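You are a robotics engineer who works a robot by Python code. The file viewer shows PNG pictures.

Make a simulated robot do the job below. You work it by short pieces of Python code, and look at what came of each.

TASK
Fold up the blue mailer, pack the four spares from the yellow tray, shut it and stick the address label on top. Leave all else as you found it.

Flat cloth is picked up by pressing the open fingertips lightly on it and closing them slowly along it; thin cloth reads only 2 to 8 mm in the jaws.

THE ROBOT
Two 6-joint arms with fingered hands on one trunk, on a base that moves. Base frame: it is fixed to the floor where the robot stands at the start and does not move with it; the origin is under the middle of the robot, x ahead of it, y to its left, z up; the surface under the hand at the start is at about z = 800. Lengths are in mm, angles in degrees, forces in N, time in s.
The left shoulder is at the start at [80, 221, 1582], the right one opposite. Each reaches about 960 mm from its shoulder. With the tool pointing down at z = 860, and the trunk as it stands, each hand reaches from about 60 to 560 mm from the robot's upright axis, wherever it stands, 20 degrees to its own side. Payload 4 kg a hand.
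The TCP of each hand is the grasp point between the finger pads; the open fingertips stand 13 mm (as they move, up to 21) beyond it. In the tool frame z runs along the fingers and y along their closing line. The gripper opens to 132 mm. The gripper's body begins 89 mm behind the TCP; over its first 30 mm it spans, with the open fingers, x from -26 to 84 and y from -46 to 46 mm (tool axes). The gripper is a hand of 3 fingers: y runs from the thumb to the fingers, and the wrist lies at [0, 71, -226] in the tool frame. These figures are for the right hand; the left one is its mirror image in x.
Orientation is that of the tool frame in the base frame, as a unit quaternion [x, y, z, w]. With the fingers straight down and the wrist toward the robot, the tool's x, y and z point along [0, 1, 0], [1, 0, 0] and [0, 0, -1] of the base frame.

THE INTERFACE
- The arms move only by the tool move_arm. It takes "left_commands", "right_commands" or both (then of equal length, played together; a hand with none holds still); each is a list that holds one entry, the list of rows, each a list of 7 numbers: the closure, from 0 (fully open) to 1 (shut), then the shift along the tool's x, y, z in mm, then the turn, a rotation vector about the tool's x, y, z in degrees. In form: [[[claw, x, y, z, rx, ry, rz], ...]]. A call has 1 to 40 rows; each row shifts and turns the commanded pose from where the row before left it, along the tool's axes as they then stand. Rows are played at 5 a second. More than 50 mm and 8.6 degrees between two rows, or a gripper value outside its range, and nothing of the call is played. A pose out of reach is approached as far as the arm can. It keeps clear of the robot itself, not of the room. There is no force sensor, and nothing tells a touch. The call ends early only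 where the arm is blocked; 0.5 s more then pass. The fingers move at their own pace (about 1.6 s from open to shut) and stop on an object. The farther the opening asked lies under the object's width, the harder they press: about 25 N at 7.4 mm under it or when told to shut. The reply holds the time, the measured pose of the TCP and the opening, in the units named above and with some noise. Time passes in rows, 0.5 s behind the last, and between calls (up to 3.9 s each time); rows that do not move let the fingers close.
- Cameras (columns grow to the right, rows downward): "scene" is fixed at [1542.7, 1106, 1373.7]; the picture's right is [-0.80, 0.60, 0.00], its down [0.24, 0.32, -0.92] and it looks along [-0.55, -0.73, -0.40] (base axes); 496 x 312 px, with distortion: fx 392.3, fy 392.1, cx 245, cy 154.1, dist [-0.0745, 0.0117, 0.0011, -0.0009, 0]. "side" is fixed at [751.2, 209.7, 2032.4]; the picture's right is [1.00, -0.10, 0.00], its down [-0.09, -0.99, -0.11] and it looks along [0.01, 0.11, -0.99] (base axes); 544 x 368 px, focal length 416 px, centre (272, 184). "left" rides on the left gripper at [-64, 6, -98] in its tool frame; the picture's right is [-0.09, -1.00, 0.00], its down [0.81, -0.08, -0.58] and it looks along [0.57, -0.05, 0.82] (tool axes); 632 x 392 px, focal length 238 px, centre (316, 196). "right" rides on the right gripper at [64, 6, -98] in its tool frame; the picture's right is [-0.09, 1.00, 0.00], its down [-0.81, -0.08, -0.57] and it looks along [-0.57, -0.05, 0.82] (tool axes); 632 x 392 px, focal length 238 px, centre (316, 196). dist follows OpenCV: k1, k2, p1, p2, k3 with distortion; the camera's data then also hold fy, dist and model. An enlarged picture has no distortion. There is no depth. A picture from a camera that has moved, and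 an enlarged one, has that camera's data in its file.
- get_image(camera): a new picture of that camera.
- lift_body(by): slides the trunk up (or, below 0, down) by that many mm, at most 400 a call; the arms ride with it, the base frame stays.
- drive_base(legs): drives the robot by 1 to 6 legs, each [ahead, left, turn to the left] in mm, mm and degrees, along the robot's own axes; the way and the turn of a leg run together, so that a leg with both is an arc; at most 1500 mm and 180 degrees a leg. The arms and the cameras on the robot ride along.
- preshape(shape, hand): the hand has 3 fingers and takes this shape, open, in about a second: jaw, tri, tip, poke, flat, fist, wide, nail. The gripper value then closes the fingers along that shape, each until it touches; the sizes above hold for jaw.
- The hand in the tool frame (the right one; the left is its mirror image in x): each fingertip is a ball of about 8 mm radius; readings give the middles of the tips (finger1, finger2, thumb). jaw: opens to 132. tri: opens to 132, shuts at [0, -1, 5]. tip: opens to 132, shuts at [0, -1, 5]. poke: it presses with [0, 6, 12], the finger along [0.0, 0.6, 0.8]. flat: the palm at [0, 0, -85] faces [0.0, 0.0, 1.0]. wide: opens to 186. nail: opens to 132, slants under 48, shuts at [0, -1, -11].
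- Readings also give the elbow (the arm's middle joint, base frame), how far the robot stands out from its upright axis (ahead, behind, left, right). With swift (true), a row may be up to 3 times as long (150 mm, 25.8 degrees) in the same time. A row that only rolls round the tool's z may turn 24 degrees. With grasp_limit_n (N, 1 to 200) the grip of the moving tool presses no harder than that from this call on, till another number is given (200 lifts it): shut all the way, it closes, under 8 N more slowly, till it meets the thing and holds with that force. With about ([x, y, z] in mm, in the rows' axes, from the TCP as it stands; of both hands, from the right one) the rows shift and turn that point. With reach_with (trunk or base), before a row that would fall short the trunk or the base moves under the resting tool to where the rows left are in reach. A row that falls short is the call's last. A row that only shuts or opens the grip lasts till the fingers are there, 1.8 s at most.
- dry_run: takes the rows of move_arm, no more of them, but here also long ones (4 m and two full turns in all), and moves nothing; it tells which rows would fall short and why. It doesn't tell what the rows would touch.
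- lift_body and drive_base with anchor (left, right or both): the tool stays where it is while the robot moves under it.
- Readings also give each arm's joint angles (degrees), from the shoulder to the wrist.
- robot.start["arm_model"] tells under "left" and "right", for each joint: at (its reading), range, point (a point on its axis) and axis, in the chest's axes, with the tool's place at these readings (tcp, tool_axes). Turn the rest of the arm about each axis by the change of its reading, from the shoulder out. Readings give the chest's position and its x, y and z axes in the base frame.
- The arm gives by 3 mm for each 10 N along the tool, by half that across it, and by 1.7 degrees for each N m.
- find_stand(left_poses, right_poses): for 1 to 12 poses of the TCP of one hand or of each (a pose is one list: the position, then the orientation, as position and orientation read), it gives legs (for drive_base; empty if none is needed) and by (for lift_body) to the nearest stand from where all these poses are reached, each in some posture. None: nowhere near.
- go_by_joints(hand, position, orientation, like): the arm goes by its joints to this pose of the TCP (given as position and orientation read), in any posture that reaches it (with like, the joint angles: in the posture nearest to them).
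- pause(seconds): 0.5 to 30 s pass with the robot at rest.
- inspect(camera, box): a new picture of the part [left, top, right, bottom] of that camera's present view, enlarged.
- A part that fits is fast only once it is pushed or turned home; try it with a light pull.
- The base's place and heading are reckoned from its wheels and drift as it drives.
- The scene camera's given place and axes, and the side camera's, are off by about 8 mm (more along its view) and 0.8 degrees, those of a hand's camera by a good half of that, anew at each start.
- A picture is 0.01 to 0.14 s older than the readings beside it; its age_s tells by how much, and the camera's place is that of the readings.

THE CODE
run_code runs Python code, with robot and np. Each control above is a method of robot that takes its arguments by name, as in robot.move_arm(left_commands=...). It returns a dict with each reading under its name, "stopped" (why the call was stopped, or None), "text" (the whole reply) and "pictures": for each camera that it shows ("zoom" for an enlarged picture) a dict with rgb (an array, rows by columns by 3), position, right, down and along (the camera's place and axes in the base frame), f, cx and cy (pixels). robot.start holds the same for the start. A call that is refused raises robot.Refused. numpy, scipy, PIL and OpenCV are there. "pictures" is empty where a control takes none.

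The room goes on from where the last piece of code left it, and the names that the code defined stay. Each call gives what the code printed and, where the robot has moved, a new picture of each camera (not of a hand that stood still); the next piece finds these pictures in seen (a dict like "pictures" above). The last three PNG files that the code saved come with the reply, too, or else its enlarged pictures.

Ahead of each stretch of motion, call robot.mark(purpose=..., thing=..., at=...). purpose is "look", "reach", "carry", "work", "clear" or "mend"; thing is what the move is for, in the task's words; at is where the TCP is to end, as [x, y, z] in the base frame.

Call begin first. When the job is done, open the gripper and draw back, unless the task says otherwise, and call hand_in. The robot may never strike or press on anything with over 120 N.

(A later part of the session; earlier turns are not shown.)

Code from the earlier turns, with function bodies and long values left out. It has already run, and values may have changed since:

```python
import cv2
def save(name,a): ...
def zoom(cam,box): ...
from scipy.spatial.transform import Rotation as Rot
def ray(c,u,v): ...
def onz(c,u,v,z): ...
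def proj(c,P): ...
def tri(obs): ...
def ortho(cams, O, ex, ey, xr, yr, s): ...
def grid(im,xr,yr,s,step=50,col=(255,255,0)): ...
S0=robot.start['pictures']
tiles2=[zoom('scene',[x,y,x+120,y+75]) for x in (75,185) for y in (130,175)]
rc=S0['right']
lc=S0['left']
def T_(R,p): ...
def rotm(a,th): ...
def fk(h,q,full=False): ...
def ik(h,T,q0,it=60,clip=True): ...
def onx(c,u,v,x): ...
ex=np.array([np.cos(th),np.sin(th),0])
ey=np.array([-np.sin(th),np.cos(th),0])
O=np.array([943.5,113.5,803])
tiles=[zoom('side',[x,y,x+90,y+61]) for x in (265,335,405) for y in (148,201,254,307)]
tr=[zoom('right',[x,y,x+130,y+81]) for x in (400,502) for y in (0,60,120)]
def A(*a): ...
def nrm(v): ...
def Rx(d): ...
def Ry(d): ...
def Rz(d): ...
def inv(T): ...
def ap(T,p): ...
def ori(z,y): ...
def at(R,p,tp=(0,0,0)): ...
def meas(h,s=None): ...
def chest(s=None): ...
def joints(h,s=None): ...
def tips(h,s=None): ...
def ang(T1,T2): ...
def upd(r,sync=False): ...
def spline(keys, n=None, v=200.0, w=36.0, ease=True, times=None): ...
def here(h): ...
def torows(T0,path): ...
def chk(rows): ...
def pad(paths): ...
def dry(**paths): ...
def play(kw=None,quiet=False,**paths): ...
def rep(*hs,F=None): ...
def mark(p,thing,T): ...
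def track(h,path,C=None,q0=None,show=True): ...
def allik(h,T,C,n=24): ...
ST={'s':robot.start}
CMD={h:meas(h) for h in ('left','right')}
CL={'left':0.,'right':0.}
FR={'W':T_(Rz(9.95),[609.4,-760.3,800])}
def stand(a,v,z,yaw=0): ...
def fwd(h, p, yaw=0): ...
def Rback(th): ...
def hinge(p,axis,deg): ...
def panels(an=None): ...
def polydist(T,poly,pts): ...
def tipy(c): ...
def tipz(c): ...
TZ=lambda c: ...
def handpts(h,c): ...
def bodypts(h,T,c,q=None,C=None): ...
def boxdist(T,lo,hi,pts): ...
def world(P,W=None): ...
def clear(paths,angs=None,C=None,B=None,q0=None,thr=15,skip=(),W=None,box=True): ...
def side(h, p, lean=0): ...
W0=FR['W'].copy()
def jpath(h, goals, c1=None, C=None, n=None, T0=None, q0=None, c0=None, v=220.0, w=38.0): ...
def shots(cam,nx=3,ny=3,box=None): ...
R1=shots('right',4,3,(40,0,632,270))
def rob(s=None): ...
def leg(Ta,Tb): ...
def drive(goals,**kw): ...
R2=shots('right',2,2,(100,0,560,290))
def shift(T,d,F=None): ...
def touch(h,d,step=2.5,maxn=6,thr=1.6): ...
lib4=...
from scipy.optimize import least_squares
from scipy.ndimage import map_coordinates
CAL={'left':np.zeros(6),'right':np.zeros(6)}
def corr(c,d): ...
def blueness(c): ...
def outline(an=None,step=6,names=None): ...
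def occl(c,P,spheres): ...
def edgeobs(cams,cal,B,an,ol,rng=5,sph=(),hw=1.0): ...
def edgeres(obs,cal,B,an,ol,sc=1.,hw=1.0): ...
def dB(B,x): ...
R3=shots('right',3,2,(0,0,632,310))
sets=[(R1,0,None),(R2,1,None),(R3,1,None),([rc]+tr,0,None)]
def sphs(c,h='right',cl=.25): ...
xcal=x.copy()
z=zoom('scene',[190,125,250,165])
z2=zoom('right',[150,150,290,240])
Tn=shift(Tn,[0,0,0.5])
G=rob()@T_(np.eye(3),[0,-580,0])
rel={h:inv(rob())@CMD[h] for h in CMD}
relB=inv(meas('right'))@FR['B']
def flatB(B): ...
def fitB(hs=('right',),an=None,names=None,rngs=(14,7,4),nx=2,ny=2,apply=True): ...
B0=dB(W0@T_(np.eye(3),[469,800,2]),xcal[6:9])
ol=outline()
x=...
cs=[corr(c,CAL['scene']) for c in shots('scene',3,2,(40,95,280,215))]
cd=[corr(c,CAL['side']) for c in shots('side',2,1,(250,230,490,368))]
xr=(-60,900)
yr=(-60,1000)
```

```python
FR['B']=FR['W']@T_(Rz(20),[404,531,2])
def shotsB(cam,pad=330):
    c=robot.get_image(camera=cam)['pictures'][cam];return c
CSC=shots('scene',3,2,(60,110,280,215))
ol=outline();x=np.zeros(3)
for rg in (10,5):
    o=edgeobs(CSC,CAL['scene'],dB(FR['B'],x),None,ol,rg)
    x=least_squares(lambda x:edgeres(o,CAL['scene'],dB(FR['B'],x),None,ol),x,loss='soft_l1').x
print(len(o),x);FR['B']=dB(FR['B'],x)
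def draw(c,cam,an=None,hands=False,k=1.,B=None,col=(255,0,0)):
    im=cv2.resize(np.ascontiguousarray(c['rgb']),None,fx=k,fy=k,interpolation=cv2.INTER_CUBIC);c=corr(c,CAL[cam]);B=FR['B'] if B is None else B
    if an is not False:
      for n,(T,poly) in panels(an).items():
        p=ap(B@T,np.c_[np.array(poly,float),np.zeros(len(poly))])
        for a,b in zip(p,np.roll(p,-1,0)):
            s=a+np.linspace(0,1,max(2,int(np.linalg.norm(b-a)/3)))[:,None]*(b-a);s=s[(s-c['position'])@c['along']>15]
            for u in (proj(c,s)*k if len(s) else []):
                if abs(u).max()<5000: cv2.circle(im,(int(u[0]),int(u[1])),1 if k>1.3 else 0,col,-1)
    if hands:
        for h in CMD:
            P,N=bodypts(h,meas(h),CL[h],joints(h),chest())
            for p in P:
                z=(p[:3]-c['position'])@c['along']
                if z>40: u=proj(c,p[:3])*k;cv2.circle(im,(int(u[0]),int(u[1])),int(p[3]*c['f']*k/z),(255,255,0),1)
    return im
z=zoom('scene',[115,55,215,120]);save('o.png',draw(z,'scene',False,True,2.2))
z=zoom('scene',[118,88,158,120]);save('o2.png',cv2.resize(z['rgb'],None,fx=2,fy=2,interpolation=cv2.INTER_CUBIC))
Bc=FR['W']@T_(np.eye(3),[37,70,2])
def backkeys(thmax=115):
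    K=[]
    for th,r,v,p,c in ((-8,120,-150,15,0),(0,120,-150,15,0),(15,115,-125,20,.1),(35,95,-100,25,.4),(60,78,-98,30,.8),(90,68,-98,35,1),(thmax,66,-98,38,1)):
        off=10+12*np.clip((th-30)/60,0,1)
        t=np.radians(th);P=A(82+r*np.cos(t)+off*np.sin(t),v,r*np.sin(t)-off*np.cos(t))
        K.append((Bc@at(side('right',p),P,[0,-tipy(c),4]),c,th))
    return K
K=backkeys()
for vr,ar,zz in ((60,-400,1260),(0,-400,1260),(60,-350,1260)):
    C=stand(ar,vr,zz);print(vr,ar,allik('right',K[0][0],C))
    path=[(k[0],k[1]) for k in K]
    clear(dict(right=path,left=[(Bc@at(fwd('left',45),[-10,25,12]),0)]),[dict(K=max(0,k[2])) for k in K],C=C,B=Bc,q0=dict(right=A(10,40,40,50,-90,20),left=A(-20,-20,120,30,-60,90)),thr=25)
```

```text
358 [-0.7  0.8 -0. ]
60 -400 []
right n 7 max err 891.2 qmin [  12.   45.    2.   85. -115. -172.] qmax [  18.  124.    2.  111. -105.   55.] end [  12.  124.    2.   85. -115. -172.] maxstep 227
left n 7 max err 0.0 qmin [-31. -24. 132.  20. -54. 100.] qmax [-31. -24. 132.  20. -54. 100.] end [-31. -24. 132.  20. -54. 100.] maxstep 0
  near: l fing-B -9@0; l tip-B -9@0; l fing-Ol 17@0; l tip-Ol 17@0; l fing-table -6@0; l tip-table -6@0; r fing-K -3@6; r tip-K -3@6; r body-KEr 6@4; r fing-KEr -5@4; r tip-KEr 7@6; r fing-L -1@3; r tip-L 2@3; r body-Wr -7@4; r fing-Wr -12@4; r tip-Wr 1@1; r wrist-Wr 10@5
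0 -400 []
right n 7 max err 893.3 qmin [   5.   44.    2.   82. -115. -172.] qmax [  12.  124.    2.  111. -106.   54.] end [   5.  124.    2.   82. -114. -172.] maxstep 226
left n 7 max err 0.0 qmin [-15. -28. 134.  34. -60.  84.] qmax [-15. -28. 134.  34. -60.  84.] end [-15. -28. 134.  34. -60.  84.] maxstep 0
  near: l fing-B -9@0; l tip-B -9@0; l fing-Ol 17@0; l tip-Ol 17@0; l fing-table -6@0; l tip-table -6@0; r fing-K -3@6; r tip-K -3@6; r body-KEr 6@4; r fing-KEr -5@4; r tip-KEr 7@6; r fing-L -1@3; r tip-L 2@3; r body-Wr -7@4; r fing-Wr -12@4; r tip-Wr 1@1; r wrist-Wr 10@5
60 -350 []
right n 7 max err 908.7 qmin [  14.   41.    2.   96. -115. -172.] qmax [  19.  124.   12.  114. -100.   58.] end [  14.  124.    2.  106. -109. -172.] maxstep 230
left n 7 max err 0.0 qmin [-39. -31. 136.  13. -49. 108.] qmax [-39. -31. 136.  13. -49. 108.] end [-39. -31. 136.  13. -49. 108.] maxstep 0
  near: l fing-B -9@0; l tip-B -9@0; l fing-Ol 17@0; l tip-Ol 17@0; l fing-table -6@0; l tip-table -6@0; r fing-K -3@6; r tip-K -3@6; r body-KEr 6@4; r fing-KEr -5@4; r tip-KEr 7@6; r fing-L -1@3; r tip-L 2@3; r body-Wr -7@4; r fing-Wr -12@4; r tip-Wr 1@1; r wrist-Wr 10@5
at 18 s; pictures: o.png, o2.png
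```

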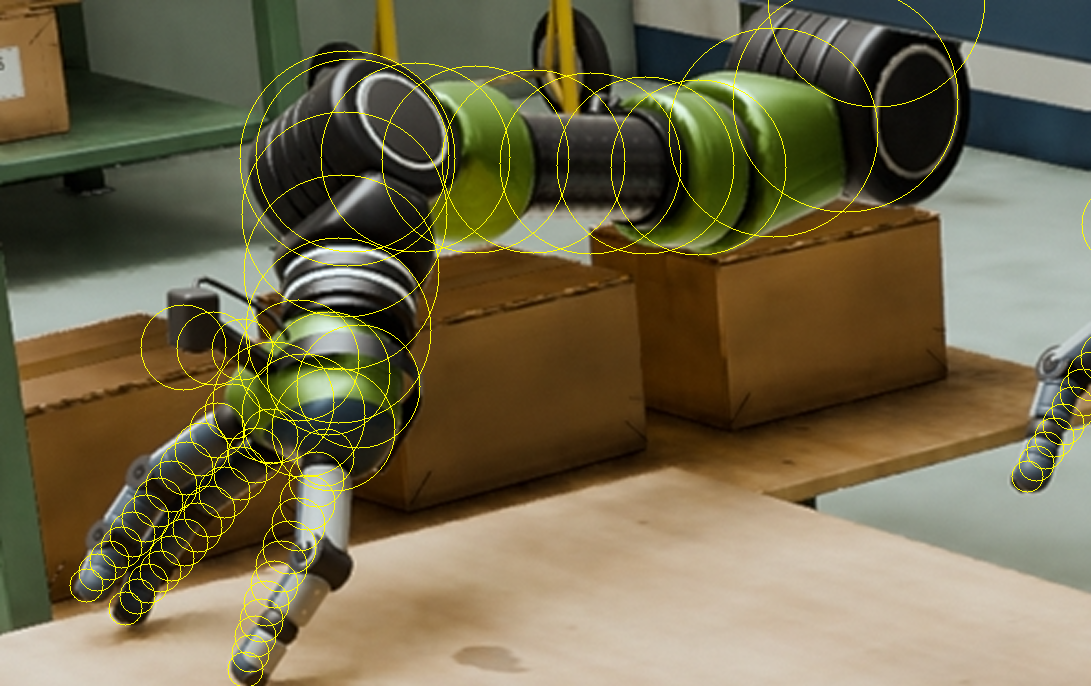

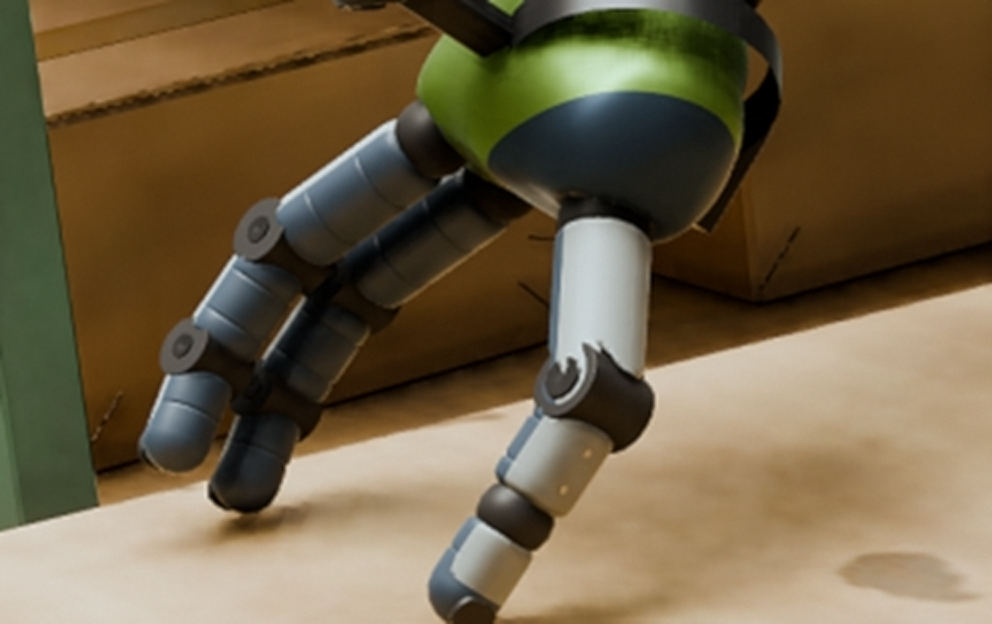

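```python
def toolcam(c,h,s=None):
    c=corr(c,CAL[h]);Ti=inv(meas(h,s));c['position']=ap(Ti,c['position'])
    for k in ('right','down','along'): c[k]=Ti[:3,:3]@c[k]
    return c
def tview(c,h,s=None):
    tc=toolcam(c,h,s);sg=1 if h=='right' else -1
    xr=(-100,100);yr=(-100,30)
    a=ortho([tc],[sg*21,0,0],[0,1,0],[0,0,1],xr,yr,3);b=ortho([tc],[sg*9,0,0],[0,1,0],[0,0,1],xr,yr,3)
    a[:,:300]=b[:,:300]
    return grid(a,xr,yr,3,20)
cr=robot.get_image(camera='right')['pictures']['right'];cl=robot.get_image(camera='left')['pictures']['left']
save('o.png',np.hstack([tview(rc,'right',robot.start),tview(cr,'right')]))
save('o2.png',np.hstack([tview(lc,'left',robot.start),tview(cl,'left')]))
for h,c in (('right',cr),('left',cl)):
    tc=toolcam(c,h);print(h,proj(tc,np.array(ST['s'][h+'_fingertips'])))
ims=[]
for h,c in (('right',cr),('left',cl)):
    tc=toolcam(c,h);im=cv2.resize(c['rgb'],None,fx=2,fy=2,interpolation=cv2.INTER_CUBIC)
    for p in np.array(ST['s'][h+'_fingertips']):
        u=proj(tc,p)*2;cv2.circle(im,(int(u[0]),int(u[1])),int(8*2*238/((p-tc['position'])@tc['along'])),(255,0,0),1)
    ims.append(im[200:520])
save('o3.png',np.vstack(ims))
```

```text
right [[425.3 160.5]
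 [419.5 201.7]
 [207.5 198.2]]
left [[228.1 152.5]
 [233.3 194.3]
 [405.6 189.1]]
at 18 s; pictures: o.png, o2.png, o3.png
```

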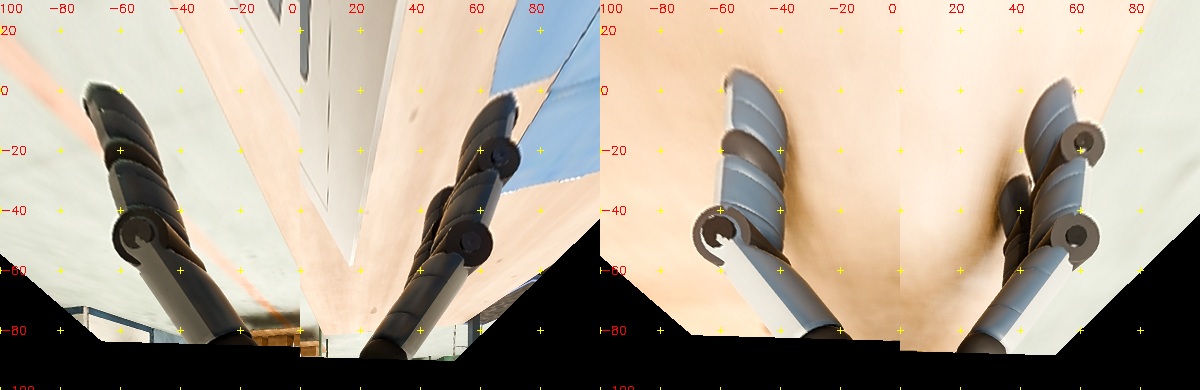

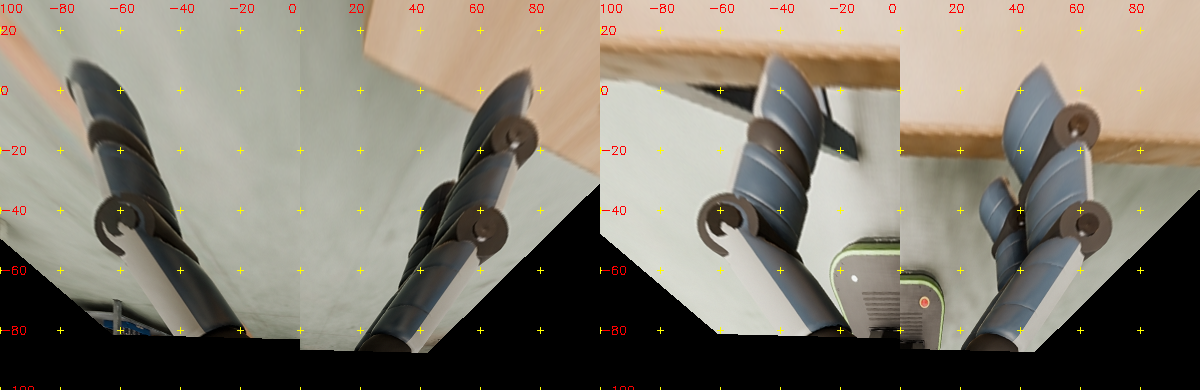

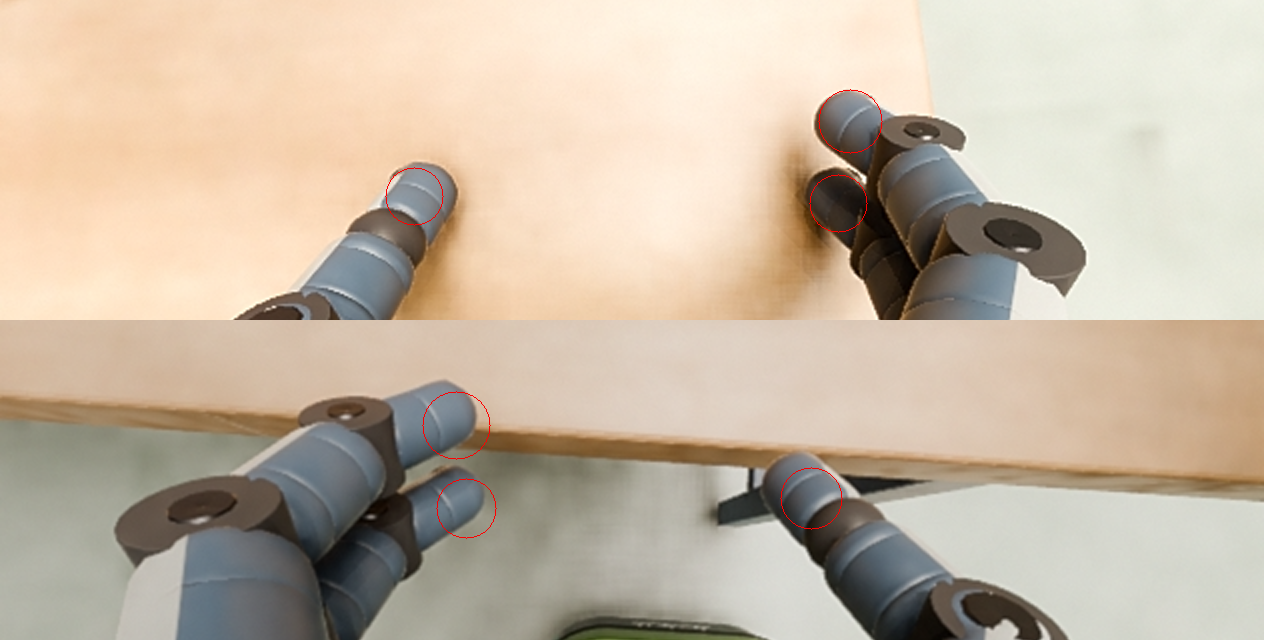

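```python
lib5=r'''
def handpts(h,c):
    s=1 if h=='right' else -1;P=[];N=[]
    def seg(a,b,r0,r1,n,nm):
        for t in np.linspace(0,1,n)[1:]: P.append(np.r_[A(*a)*(1-t)+A(*b)*t,r0*(1-t)+r1*t]);N.append(nm)
    y=tipy(c);cs=[0,.25,.45,1];f=lambda v:np.interp(c,cs,v)
    for x,sg,nm in ((12,1,'f1'),(-12,1,'f2'),(0,-1,'th')):
        j1=(x,sg*f([66,61,55,28]),f([-21,-19,-17,-12]));j2=(x,sg*f([57,59,59,42]),f([-50,-48,-47,-42]));j3=(x,sg*26,-90)
        P.append(A(x,sg*y,4.5,8.3));N.append(nm+'tip')
        seg((x,sg*y,4.5),j1,8.3,9.5,5,nm);seg(j1,j2,9.5,10.5,5,nm);seg(j2,j3,10.5,10,7,nm)
    for yy in (-18,0,18):
        for zz in (-113,-130): P.append(A(0,yy,zz,28));N.append('body')
    seg((15,6,-128),(68,6,-102),10,17,4,'cam')
    seg((0,-10,-130),(0,71,-226),38,50,5,'wrist')
    P=np.array(P);P[:,0]*=s;return P,N
'''
exec(lib5)
def backkeys(B,ths):
    K=[]
    for th in ths:
        p=np.interp(th,[0,60,115],[28,32,38]);c=np.interp(th,[55,95],[0,.55]);lean=max(0,(th-55)*.62)
        r=100;v=np.interp(th,[0,40],[-125,-102]);off=9.5
        t=np.radians(th);P=A(82+r*np.cos(t)+off*np.sin(t),v,r*np.sin(t)-off*np.cos(t)-1)
        K.append((B@at(side('right',p,lean),P,[0,-tipy(c),4]),c,th))
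    return K
K=backkeys(Bc,[-10,0,15,30,45,60,75,90,105,120])
Hh=Bc@at(Rx(-3.2)@fwd('left',45),[-5,25,12.5])
for vr,ar,zz in ((60,-400,1260),(0,-400,1260),(60,-350,1280),(0,-350,1280),(60,-400,1220)):
    C=stand(ar,vr,zz);s=allik('right',K[0][0],C);print(vr,ar,zz,s)
    if not s: continue
    path=[(k[0],k[1]) for k in K]
    clear(dict(right=path,left=[(Hh,0)]),[dict(K=max(0,k[2])) for k in K],C=C,B=Bc,q0=dict(right=[q for q in s if q[4]<0][0],left=A(-20,-20,120,30,-60,90)),thr=25)
```

```text
60 -400 1260 []
0 -400 1260 []
60 -350 1280 []
0 -350 1280 []
60 -400 1220 []
at 18 s; pictures: none, as the robot has not moved
```

```python
for vr,ar,zz,yw in ((60,-400,1220,0),(60,-350,1200,0),(-60,-350,1220,0),(-100,-330,1260,20),(-200,-290,1260,35),(-250,-220,1280,45),(-320,-150,1280,55)):
    C=stand(ar,vr,zz,yw);q,e=ik('right',inv(C)@K[1][0],A(10,40,50,90,-100,50),200,clip=False);print(vr,ar,zz,yw,q.round(0),round(e),allik('left',Hh,C,8))
print((inv(FR['W'])@K[1][0])@[0,71,-226,1])
```

```text
60 -400 1220 0 [  17.   47.    9.   91. -110.   58.] 2 [array([-28., -22., 137.,  23., -60., 101.]), array([ -28.,  -22.,  137., -157.,   60.,  -79.])]
60 -350 1200 0 [  18.   25.   54.   99. -110.   82.] 0 [array([-35., -28., 145.,  16., -59., 109.]), array([ -35.,  -28.,  145., -164.,   59.,  -71.])]
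-60 -350 1220 0 [  5.  21.  56. 101. -97.  79.] 0 [array([  6., -36., 145.,  49., -74.,  69.]), array([   6.,  -36.,  145., -131.,   74., -111.])]
-100 -330 1260 20 [ 26.   7.  69. 100. -99.  77.] 0 [array([ -8., -26., 133.,  52., -77.,  64.]), array([  -8.,  -26.,  133., -128.,   77., -116.])]
-200 -290 1260 35 [ 33.  -7.  84. 102. -90.  77.] 0 [array([ -1., -15., 125.,  60., -96.,  55.]), array([  -1.,  -15.,  125., -120.,   96., -125.])]
-250 -220 1280 45 [ 38. -19.  91. 103. -87.  71.] 0 [array([   3.,  -13.,  120.,   63., -106.,   45.]), array([   3.,  -13.,  120., -117.,  106., -135.])]
-320 -150 1280 55 [ 32. -29.  97. 110. -74.  63.] 0 []
[ 219.  -326.2  -28.5    1. ]
at 18 s; pictures: none, as the robot has not moved
```

```python
upd(ST['s'],False);CMD['left']=meas('left')
Cf=stand(-330,-100,1270,20)
Tp=FR['B']@at(Rx(-3.0)@fwd('left',45),[-5,25,13.5])
P,_=handpts('left',0);print(ap(inv(FR['B'])@Tp,A([-12,74,5],[12,74,5],[0,-75,4])))
Tw=Bc@at(side('right',45),[170,-235,130],[0,-74,4]);Tw=chest()@inv(Cf)@Tw;print((inv(FR['W'])@Tw)[:3,3])
pl=jpath('left',[shift(Tp,[-190,-130,60],FR['W']),shift(Tp,[-15,-5,28],FR['W']),shift(Tp,[0,0,5])],0.0)
pr=jpath('right',[shift(CMD['right'],[-15,-15,45],FR['W']),Tw],0.0,n=len(pl))
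print(len(pl),chk(torows(CMD['left'],pl)),chk(torows(CMD['right'],pr)))
clear(dict(left=pl,right=pr),thr=50);dry(left=pl,right=pr);
def dragpath(B0,Bs,T,c,v=110,w=14):
    rel=inv(B0)@T;return spline([(T,c)]+[(b@rel,c) for b in Bs],v=v,w=w)
Bs=[FR['W']@T_(Rz(11),[360,400,2]),Bc]
pd=dragpath(FR['B'],Bs,Tp,0)
clear(dict(left=pd,right=[pr[-1]]),q0=dict(left=track('left',pl,show=False)[0][-1]),box=False,thr=50);dry(left=pl[::3]+pd)
# does the blank clear the card's foot on this way?
foot=A([203,685],[15,720],[95,1130],[285,1095])
m=1e9
for T,c in pd:
    Bw=inv(FR['W'])@T@inv(Tp)@FR['B']
    pts=np.vstack([ap(Bw,p) for k,p,d,n in outline()]);pts[:,2]=0
    m=min(m,polydist(np.eye(4),foot,pts).min())
print('foot clearance',m)
```

```text
[[  7.   99.2  14.6]
 [ -9.9  98.3  -2.4]
 [ -2.2 -50.   14.6]]
[  52.4 -141.5  103.6]
15 (np.float64(39.974659854861656), np.float64(3.809329616096126)) (np.float64(33.82479387784183), np.float64(5.839444758055404))
left n 15 max err 0.0 qmin [ -5. -32.  61.  38. -69.  60.] qmax [ 20.  32. 139.  51. -59.  85.] end [ 20.  32.  61.  51. -59.  60.] maxstep 10
right n 15 max err 0.0 qmin [ -10.    7.   77.   33. -111.   79.] qmax [ 41.  25. 104.  93. -64. 111.] end [  41.    7.  104.   93. -111.  111.] maxstep 7
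  near: l fing-B -2@14; l tip-B -6@14; l fing-F 42@14; l tip-F 41@11; l fing-Ol 19@14; l tip-Ol 17@14; l fing-table 1@14; l tip-table -3@14; r fing-table 14@0; r tip-table 10@0
DRY: every row is in reach
left fingertips at the last pose, as now bent (base frame): [[891.0, -96.0, 824.0], [877.0, -106.0, 807.0], [927.0, -178.0, 821.0]]
right fingertips at the last pose, as now bent (base frame): [[695.0, -920.0, 856.0], [671.0, -916.0, 856.0], [698.0, -840.0, 939.0]]
left n 29 max err 0.0 qmin [-45. -14.  61.   7. -62.  60.] qmax [ 20.  32. 119.  51. -46. 117.] end [-45. -14. 119.   7. -46. 117.] maxstep 4
right n 29 max err 0.0 qmin [  41.    7.  104.   93. -111.  111.] qmax [  41.    7.  104.   93. -111.  111.] end [  41.    7.  104.   93. -111.  111.] maxstep 0
  near: l fing-table -4@0; l tip-table -8@0
DRY: every row is in reach
left fingertips at the last pose, as now bent (base frame): [[633.0, -608.0, 818.0], [616.0, -612.0, 801.0], [639.0, -698.0, 815.0]]
foot clearance 12.203715046940635
at 18 s; pictures: scene, side
```

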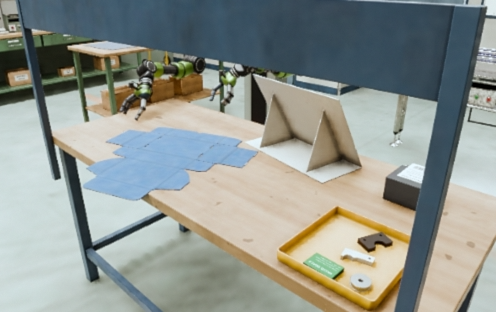

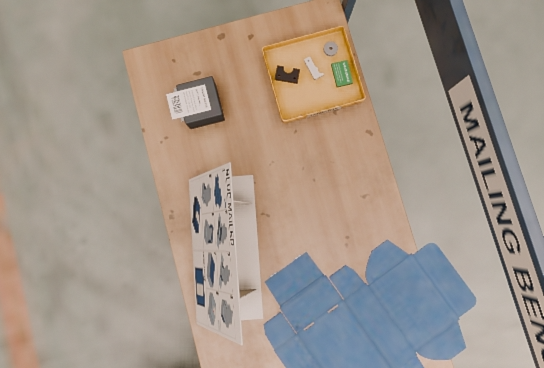

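```python
Tp=FR['B']@at(Rx(3.1)@fwd('left',45),[-5,25,13.6])
print(ap(inv(FR['B'])@Tp,A([-12,74,5],[12,74,5],[0,-75,4])))
Tw=Bc@at(side('right',58),[185,-225,140],[0,-74,4]);Tw=chest()@inv(Cf)@Tw
pl=jpath('left',[shift(Tp,[-190,-130,60],FR['W']),shift(Tp,[-15,-5,28],FR['W']),shift(Tp,[0,0,5])],0.0,n=17)
pr=jpath('right',[shift(CMD['right'],[-15,-15,45],FR['W']),Tw],0.0,n=len(pl))
clear(dict(left=pl,right=pr),thr=40)
mark('mend','blue mailer',Tp)
play(left=pl,right=pr)
L1=shots('left',3,2,(0,0,632,310))
xr=(-220,220);yr=(-230,300)
save('o.png',draw(L1[0],'left',k=2))
```

```text
[[  7.   98.6  22.5]
 [ -9.9  99.5   5.6]
 [ -2.2 -49.7   6.7]]
left n 17 max err 0.0 qmin [ -5. -32.  62.  31. -71.  63.] qmax [ 19.  32. 139.  44. -59.  86.] end [ 19.  32.  62.  44. -59.  63.] maxstep 9
right n 17 max err 0.0 qmin [ -10.   11.   76.   33. -113.   78.] qmax [ 36.  25. 111.  82. -64. 118.] end [  36.   11.  111.   82. -113.  118.] maxstep 5
  near: l fing-B 6@16; l tip-B 2@16; l fing-Ol 22@16; l tip-Ol 18@16; l fing-table 9@16; l tip-table 5@16; r fing-table 11@0; r tip-table 7@0
left tcp [-5.4 24.6 20.1] err [-0.4 -0.4  1.5] ang 0.1 gap 130.6 q [ 19.  31.  65.  43. -60.  64.] 
   tips [[6.5, 97.9, 29.6], [-10.6, 99.0, 12.2], [-2.6, -50.2, 13.0]]
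right tcp [-546.2 -519.8  122.9] err [ 1.8  2.4 -2.4] ang 0.9 gap 131.4 q [  37.   10.  112.   83. -113.  118.] 
   tips [[-576.4, -573.0, 78.7], [-594.1, -556.6, 78.7], [-503.4, -470.3, 159.7]]
t 22.4 chest z 1291.3
at 22 s; pictures: scene, right, left, side, o.png
```

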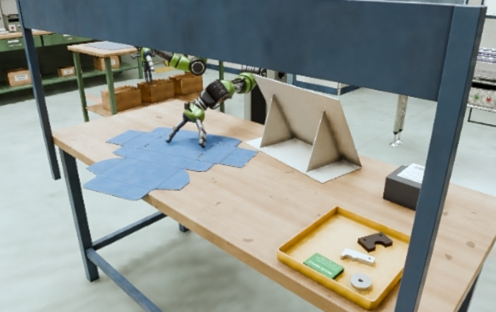

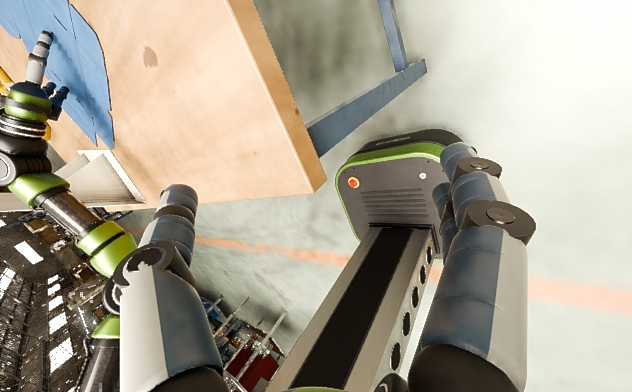

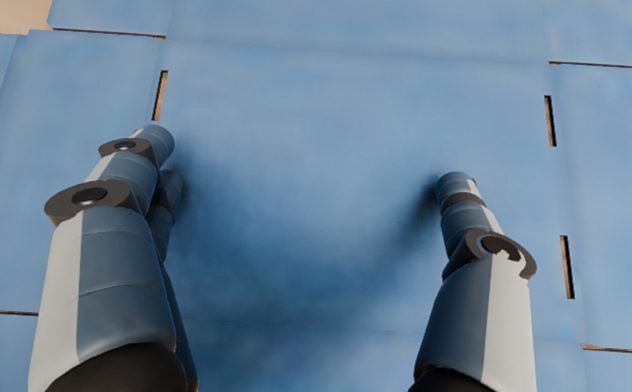

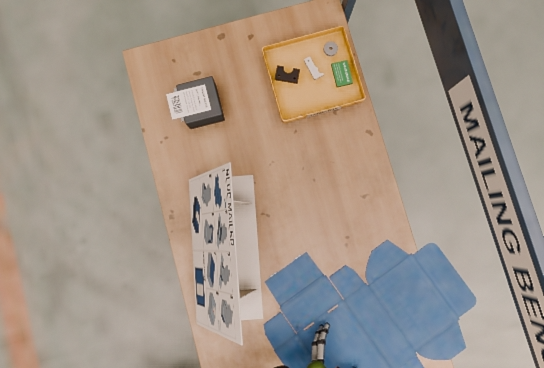

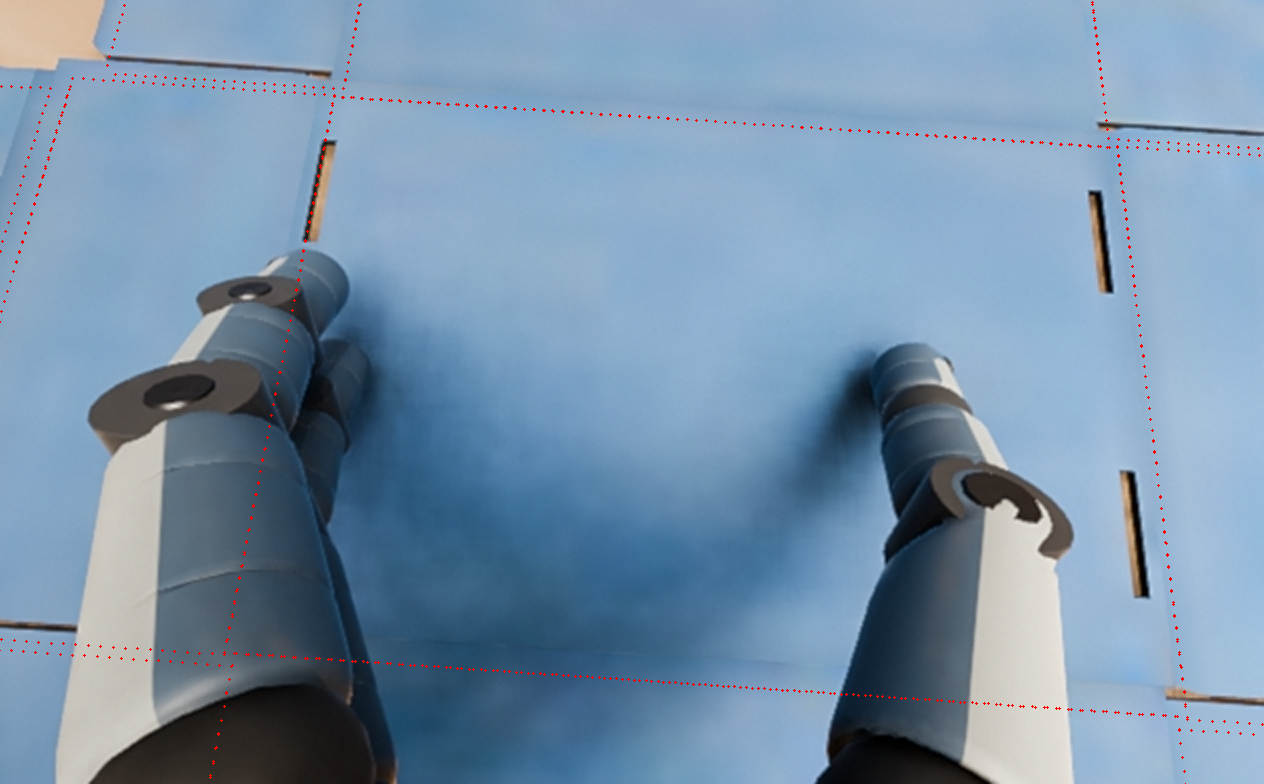

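```python
CMD['right']=meas('right');CMD['left']=meas('left')
mark('carry','blue mailer',Bc@inv(FR['B'])@Tp)
play(left=spline([here('left'),(shift(CMD['left'],[0,0,-7]),0)],n=3))
L2=shots('left',3,2,(0,0,632,390));s2=ST['s']
relB=inv(CMD['left'])@FR['B']
Bs=[FR['W']@T_(Rz(11),[360,400,2]),Bc]
pd=dragpath(FR['B'],Bs,CMD['left'],0,v=80,w=10)
print(len(pd))
play(left=pd[:7]+[pd[6]])
c=robot.get_image(camera='left')['pictures']['left']
save('o.png',np.vstack([L2[0]['rgb'],c['rgb']]))
```

```text
left tcp [-5.3 24.2 16.1] err [ 0.1 -0.4  3. ] ang 0.3 gap 130.6 q [ 19.  31.  64.  44. -59.  63.] 
   tips [[6.7, 97.5, 25.3], [-10.4, 98.6, 7.8], [-2.6, -50.7, 9.3]]
t 23.5 chest z 1290.9
40
left tcp [-63.5 -53.5  16.2] err [-1.4  0.9  3.1] ang 0.5 gap 131.0 q [ 12.  23.  77.  42. -62.  67.] 
   tips [[-44.0, 18.2, 25.9], [-60.6, 20.7, 7.9], [-67.3, -127.5, 9.6]]
t 25.6 chest z 1290.8
at 26 s; pictures: scene, left, side, o.png
```

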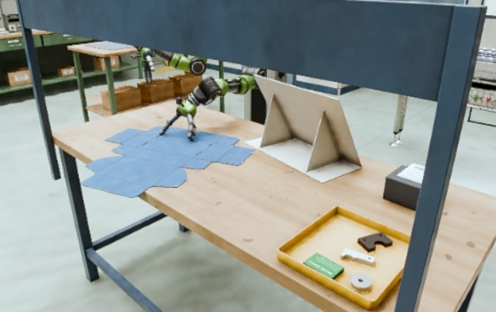

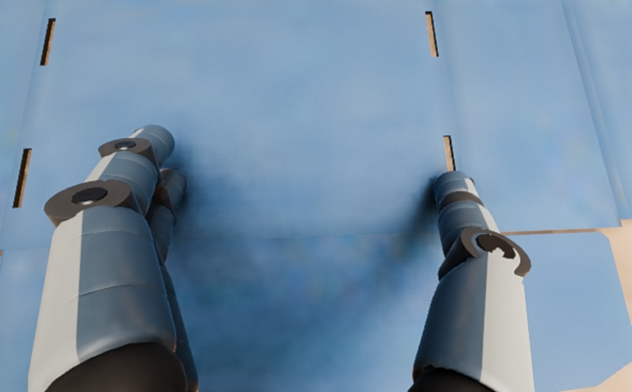

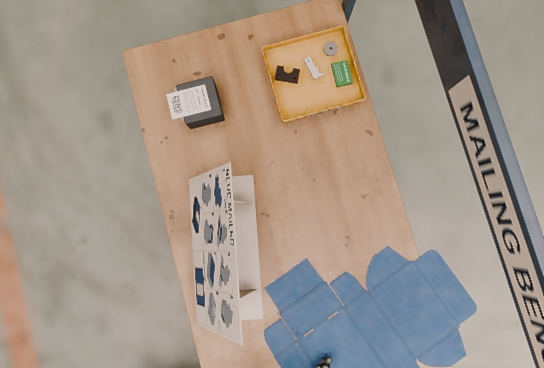

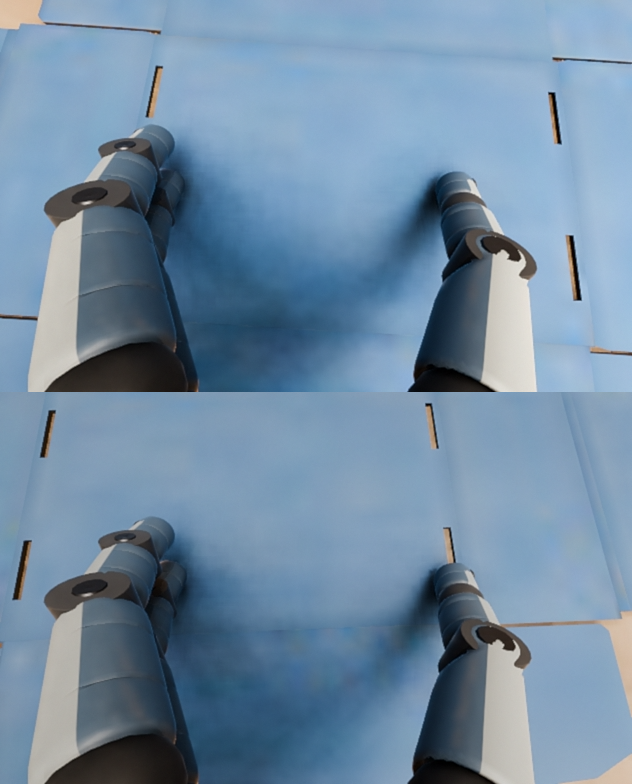

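```python
def fitS(an=None,box=(50,100,280,215),rngs=(25,10,5),names=None,apply=False,B=None):
    cs=shots('scene',3,2,box);ol=outline(an,names=names);x=np.zeros(3);B=FR['B'] if B is None else B
    sp=np.vstack([bodypts(h,meas(h),CL[h])[0] for h in CMD])
    for rg in rngs:
        o=edgeobs(cs,CAL['scene'],dB(B,x),an,ol,rg,sp)
        s_=least_squares(lambda x:edgeres(o,CAL['scene'],dB(B,x),an,ol),x,loss='soft_l1');x=s_.x
    Bw=inv(FR['W'])@dB(B,x);print('scene fit',len(o),x.round(1),'res %.2f'%np.median(np.abs(s_.fun)),'box in W',Bw[:2,3],'yaw %.1f'%np.degrees(np.arctan2(Bw[1,0],Bw[0,0])))
    if apply: FR['B']=dB(B,x)
    return dB(B,x)
fitS(apply=True);rep('left')
c0=robot.get_image(camera='left')['pictures']['left']
Ta=shift(CMD['left'],[0,0,-4.5]);Tb=shift(Ta,[-15,-48,0],FR['W'])
mark('carry','blue mailer',Tb)
play(left=spline([here('left'),(Ta,0)],n=2)+spline([(Ta,0),(Tb,0)],n=5))
c=robot.get_image(camera='left')['pictures']['left']
fitS(apply=True,rngs=(45,20,10,5))
save('o.png',np.vstack([c0['rgb'],c['rgb']]))
```

```text
scene fit 342 [-11.  -14.8  -0.3] res 0.33 box in W [397.8 513.9] yaw 19.7
left tcp [-52.4 -38.9  16.2] err [-1.4  0.9  3.1] ang 0.5 gap 131.0 q [ 12.  23.  77.  42. -62.  67.] 
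   tips [[-33.2, 32.8, 25.9], [-49.8, 35.3, 7.9], [-55.9, -112.9, 9.6]]
t 25.6 chest z 1290.8
left tcp [-80.5 -77.2  16.9] err [0.7 2.7 8.3] ang 1.1 gap 131.0 q [  7.  20.  81.  38. -59.  72.] 
   tips [[-61.6, -5.4, 26.5], [-78.9, -0.2, 9.0], [-84.7, -150.9, 10.6]]
t 27.6 chest z 1292.7
scene fit 129 [-26.8 -18.6  -0.5] res 0.53 box in W [378.9 487.3] yaw 19.3
at 28 s; pictures: scene, left, side, o.png
```

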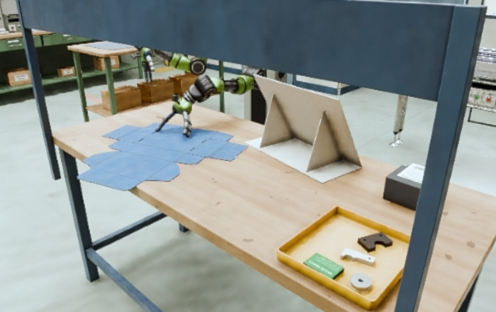

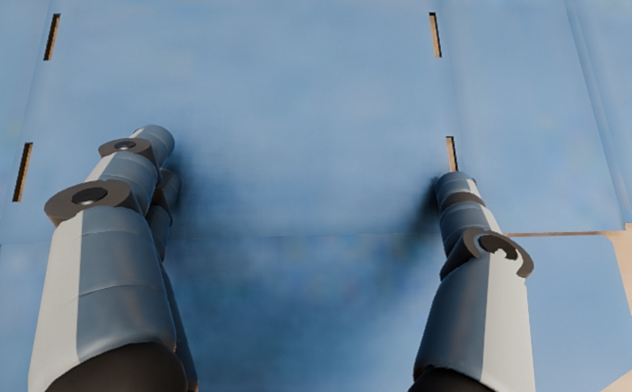

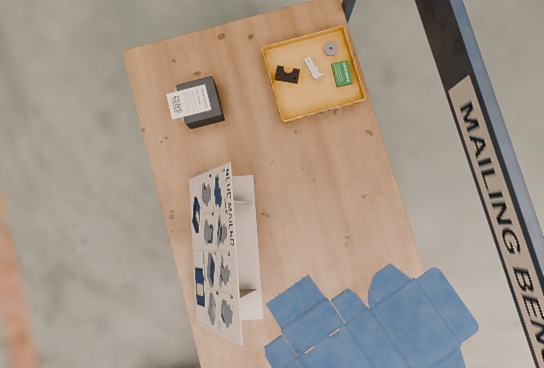

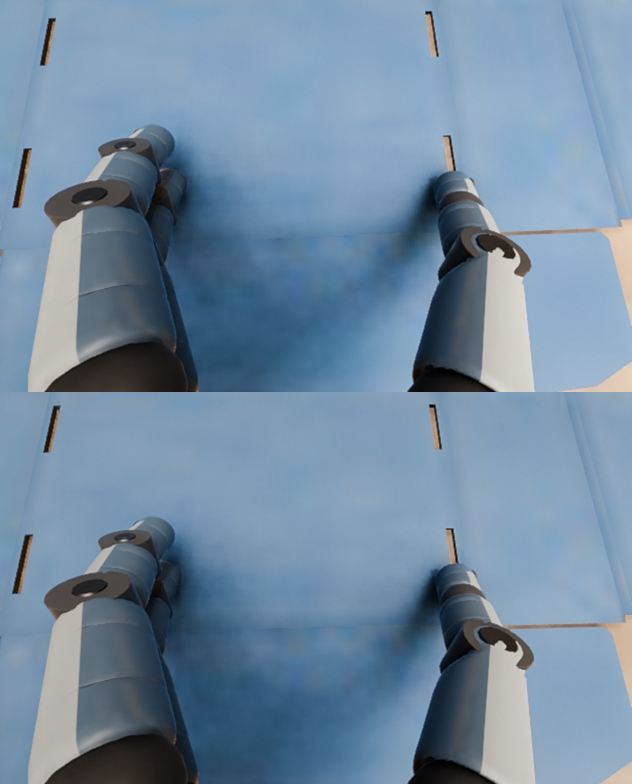

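```python
fitS(apply=True,B=FR['W']@T_(Rz(19.5),[383,466,2]),rngs=(12,8,5))
Bs=[FR['W']@T_(Rz(10),[270,310,2]),FR['W']@T_(Rz(0),[100,150,2])]
rel=inv(meas('left'))@FR['B'];Bcmd=flatB(CMD['left']@rel)
pd=dragpath(Bcmd,Bs,CMD['left'],0,v=110,w=10);print(len(pd))
clear(dict(left=pd,right=[here('right')]),box=False,thr=40)
mark('carry','blue mailer',pd[-1][0])
c0=robot.get_image(camera='left')['pictures']['left']
play(left=pd)
FR['B']=flatB(meas('left')@rel)
c=robot.get_image(camera='left')['pictures']['left']
fitS(apply=True,rngs=(20,10,5),box=(50,85,280,200))
save('o.png',np.vstack([c0['rgb'],c['rgb']]))
```

```text
scene fit 332 [ 3.5  0.1 -0.5] res 0.31 box in W [386.3 467.3] yaw 19.0
22
left n 22 max err 0.0 qmin [-40. -13.  81.  13. -60.  72.] qmax [  7.  19. 119.  39. -52. 105.] end [-40. -13. 119.  13. -52. 105.] maxstep 3
right n 22 max err 0.0 qmin [  36.   10.  111.   83. -112.  118.] qmax [  36.   10.  111.   83. -112.  118.] end [  36.   10.  111.   83. -112.  118.] maxstep 0
  near: l fing-table -1@0; l tip-table -5@0
left tcp [-432.5 -224.    14.6] err [4.  1.5 6. ] ang 1.0 gap 131.1 q [-40. -14. 120.  12. -52. 105.] 
   tips [[-392.2, -161.7, 24.5], [-407.1, -153.0, 7.9], [-459.4, -292.8, 7.9]]
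t 32.6 chest z 1292.6
scene fit 321 [ 7.2 -0.7 -3.6] res 0.32 box in W [110.7 152.2] yaw -3.4
at 33 s; pictures: scene, left, side, o.png
```

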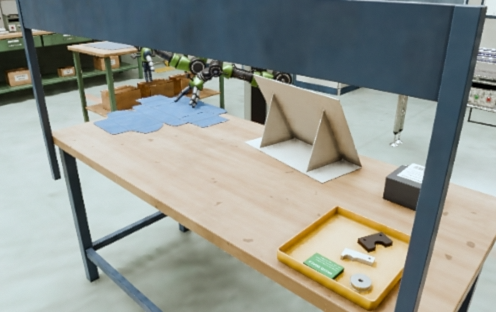

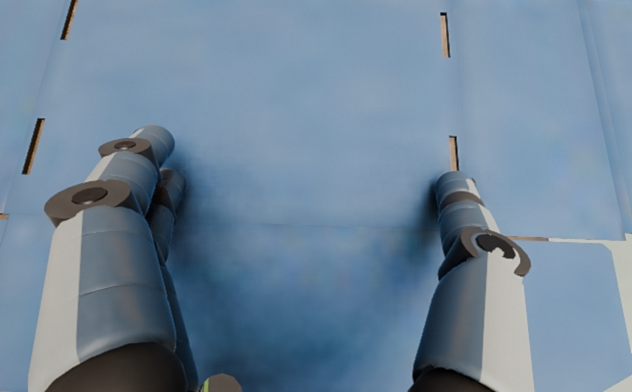

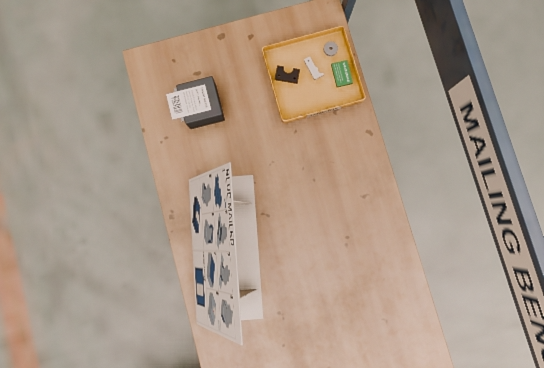

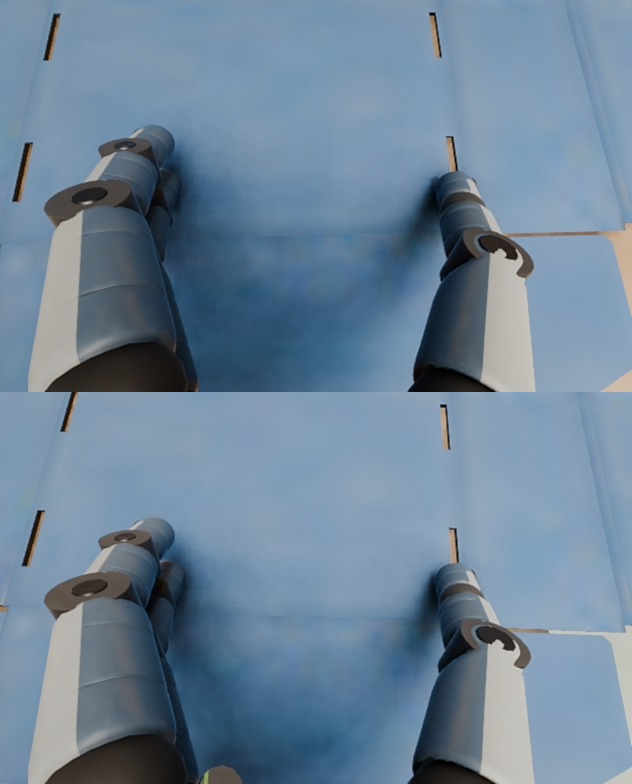

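```python
za=zoom('left',[110,110,210,215]);zb=zoom('left',[405,150,505,255])
def tipdraw(c,h):
    tc=toolcam(c,h);im=c['rgb'].copy()
    for p,r_ in zip(np.array(ST['s'][h+'_fingertips']),(8,8,9.2)):
        d=nrm(p-tc['position']);e1=nrm(np.cross(d,[0,0,1]));e2=np.cross(d,e1)
        for t in np.linspace(0,6.28,40):
            u=proj(tc,p+r_*(np.cos(t)*e1+np.sin(t)*e2));cv2.circle(im,(int(u[0]),int(u[1])),1,(255,0,0),-1)
    return im
pts=A([59.5,118.4,1],[26,118.4,1],[59.5,-118.4,1],[26,-118.4,1],[-26,-118.4,1],[-59.5,-118.4,1],[83.7,122.5,1],[83.7,-122.5,1],[-83.7,-122.5,1])
uv=A([329,141],[311,241],[1095,191],[1106,293],[1127,471],[1142,597],[331,74],[1098,125],[1167,693])/2
Bl=FR['W']@T_(Rz(20),[403.3,531.8,1.0])
cl0=S0['left']
def f(x):
    r1=(proj(corr(L1[0],x[:6]),ap(dB(Bl,x[6:]),pts))-uv).ravel()/.7
    CAL['left']=x[:6];tc=toolcam(cl0,'left',robot.start)
    r2=(proj(tc,A([-12,74.3,5],[0,-75,4]))-A([154,141.5],[457,189.5])).ravel()/1.2
    return np.r_[r1,r2,x[:3]/4,x[3:6]/.3,x[6:8]/4,x[8]/.6]
s_=least_squares(f,np.zeros(9));print(s_.x.round(2).tolist(),s_.fun.round(1));CAL['left']=s_.x[:6]
save('o.png',np.hstack([tipdraw(za,'left'),tipdraw(zb,'left')]))
c=robot.get_image(camera='left')['pictures']['left'];save('o2.png',draw(c,'left',k=2))
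```

```text
[0.37, 1.49, 0.83, -0.04, 0.38, 0.03, 4.32, 1.37, 0.16] [ 1.2  0.4  0.4  1.2 -0.8  0.2 -0.2  0.4 -0.6 -1.  -0.9 -0.7 -0.3 -1.1
  0.5 -1.3  0.6  1.9 -0.6 -0.3  0.7  0.1  0.1  0.4  0.2 -0.1  1.3  0.1
  1.1  0.3  0.3]
at 33 s; pictures: o.png, o2.png
```

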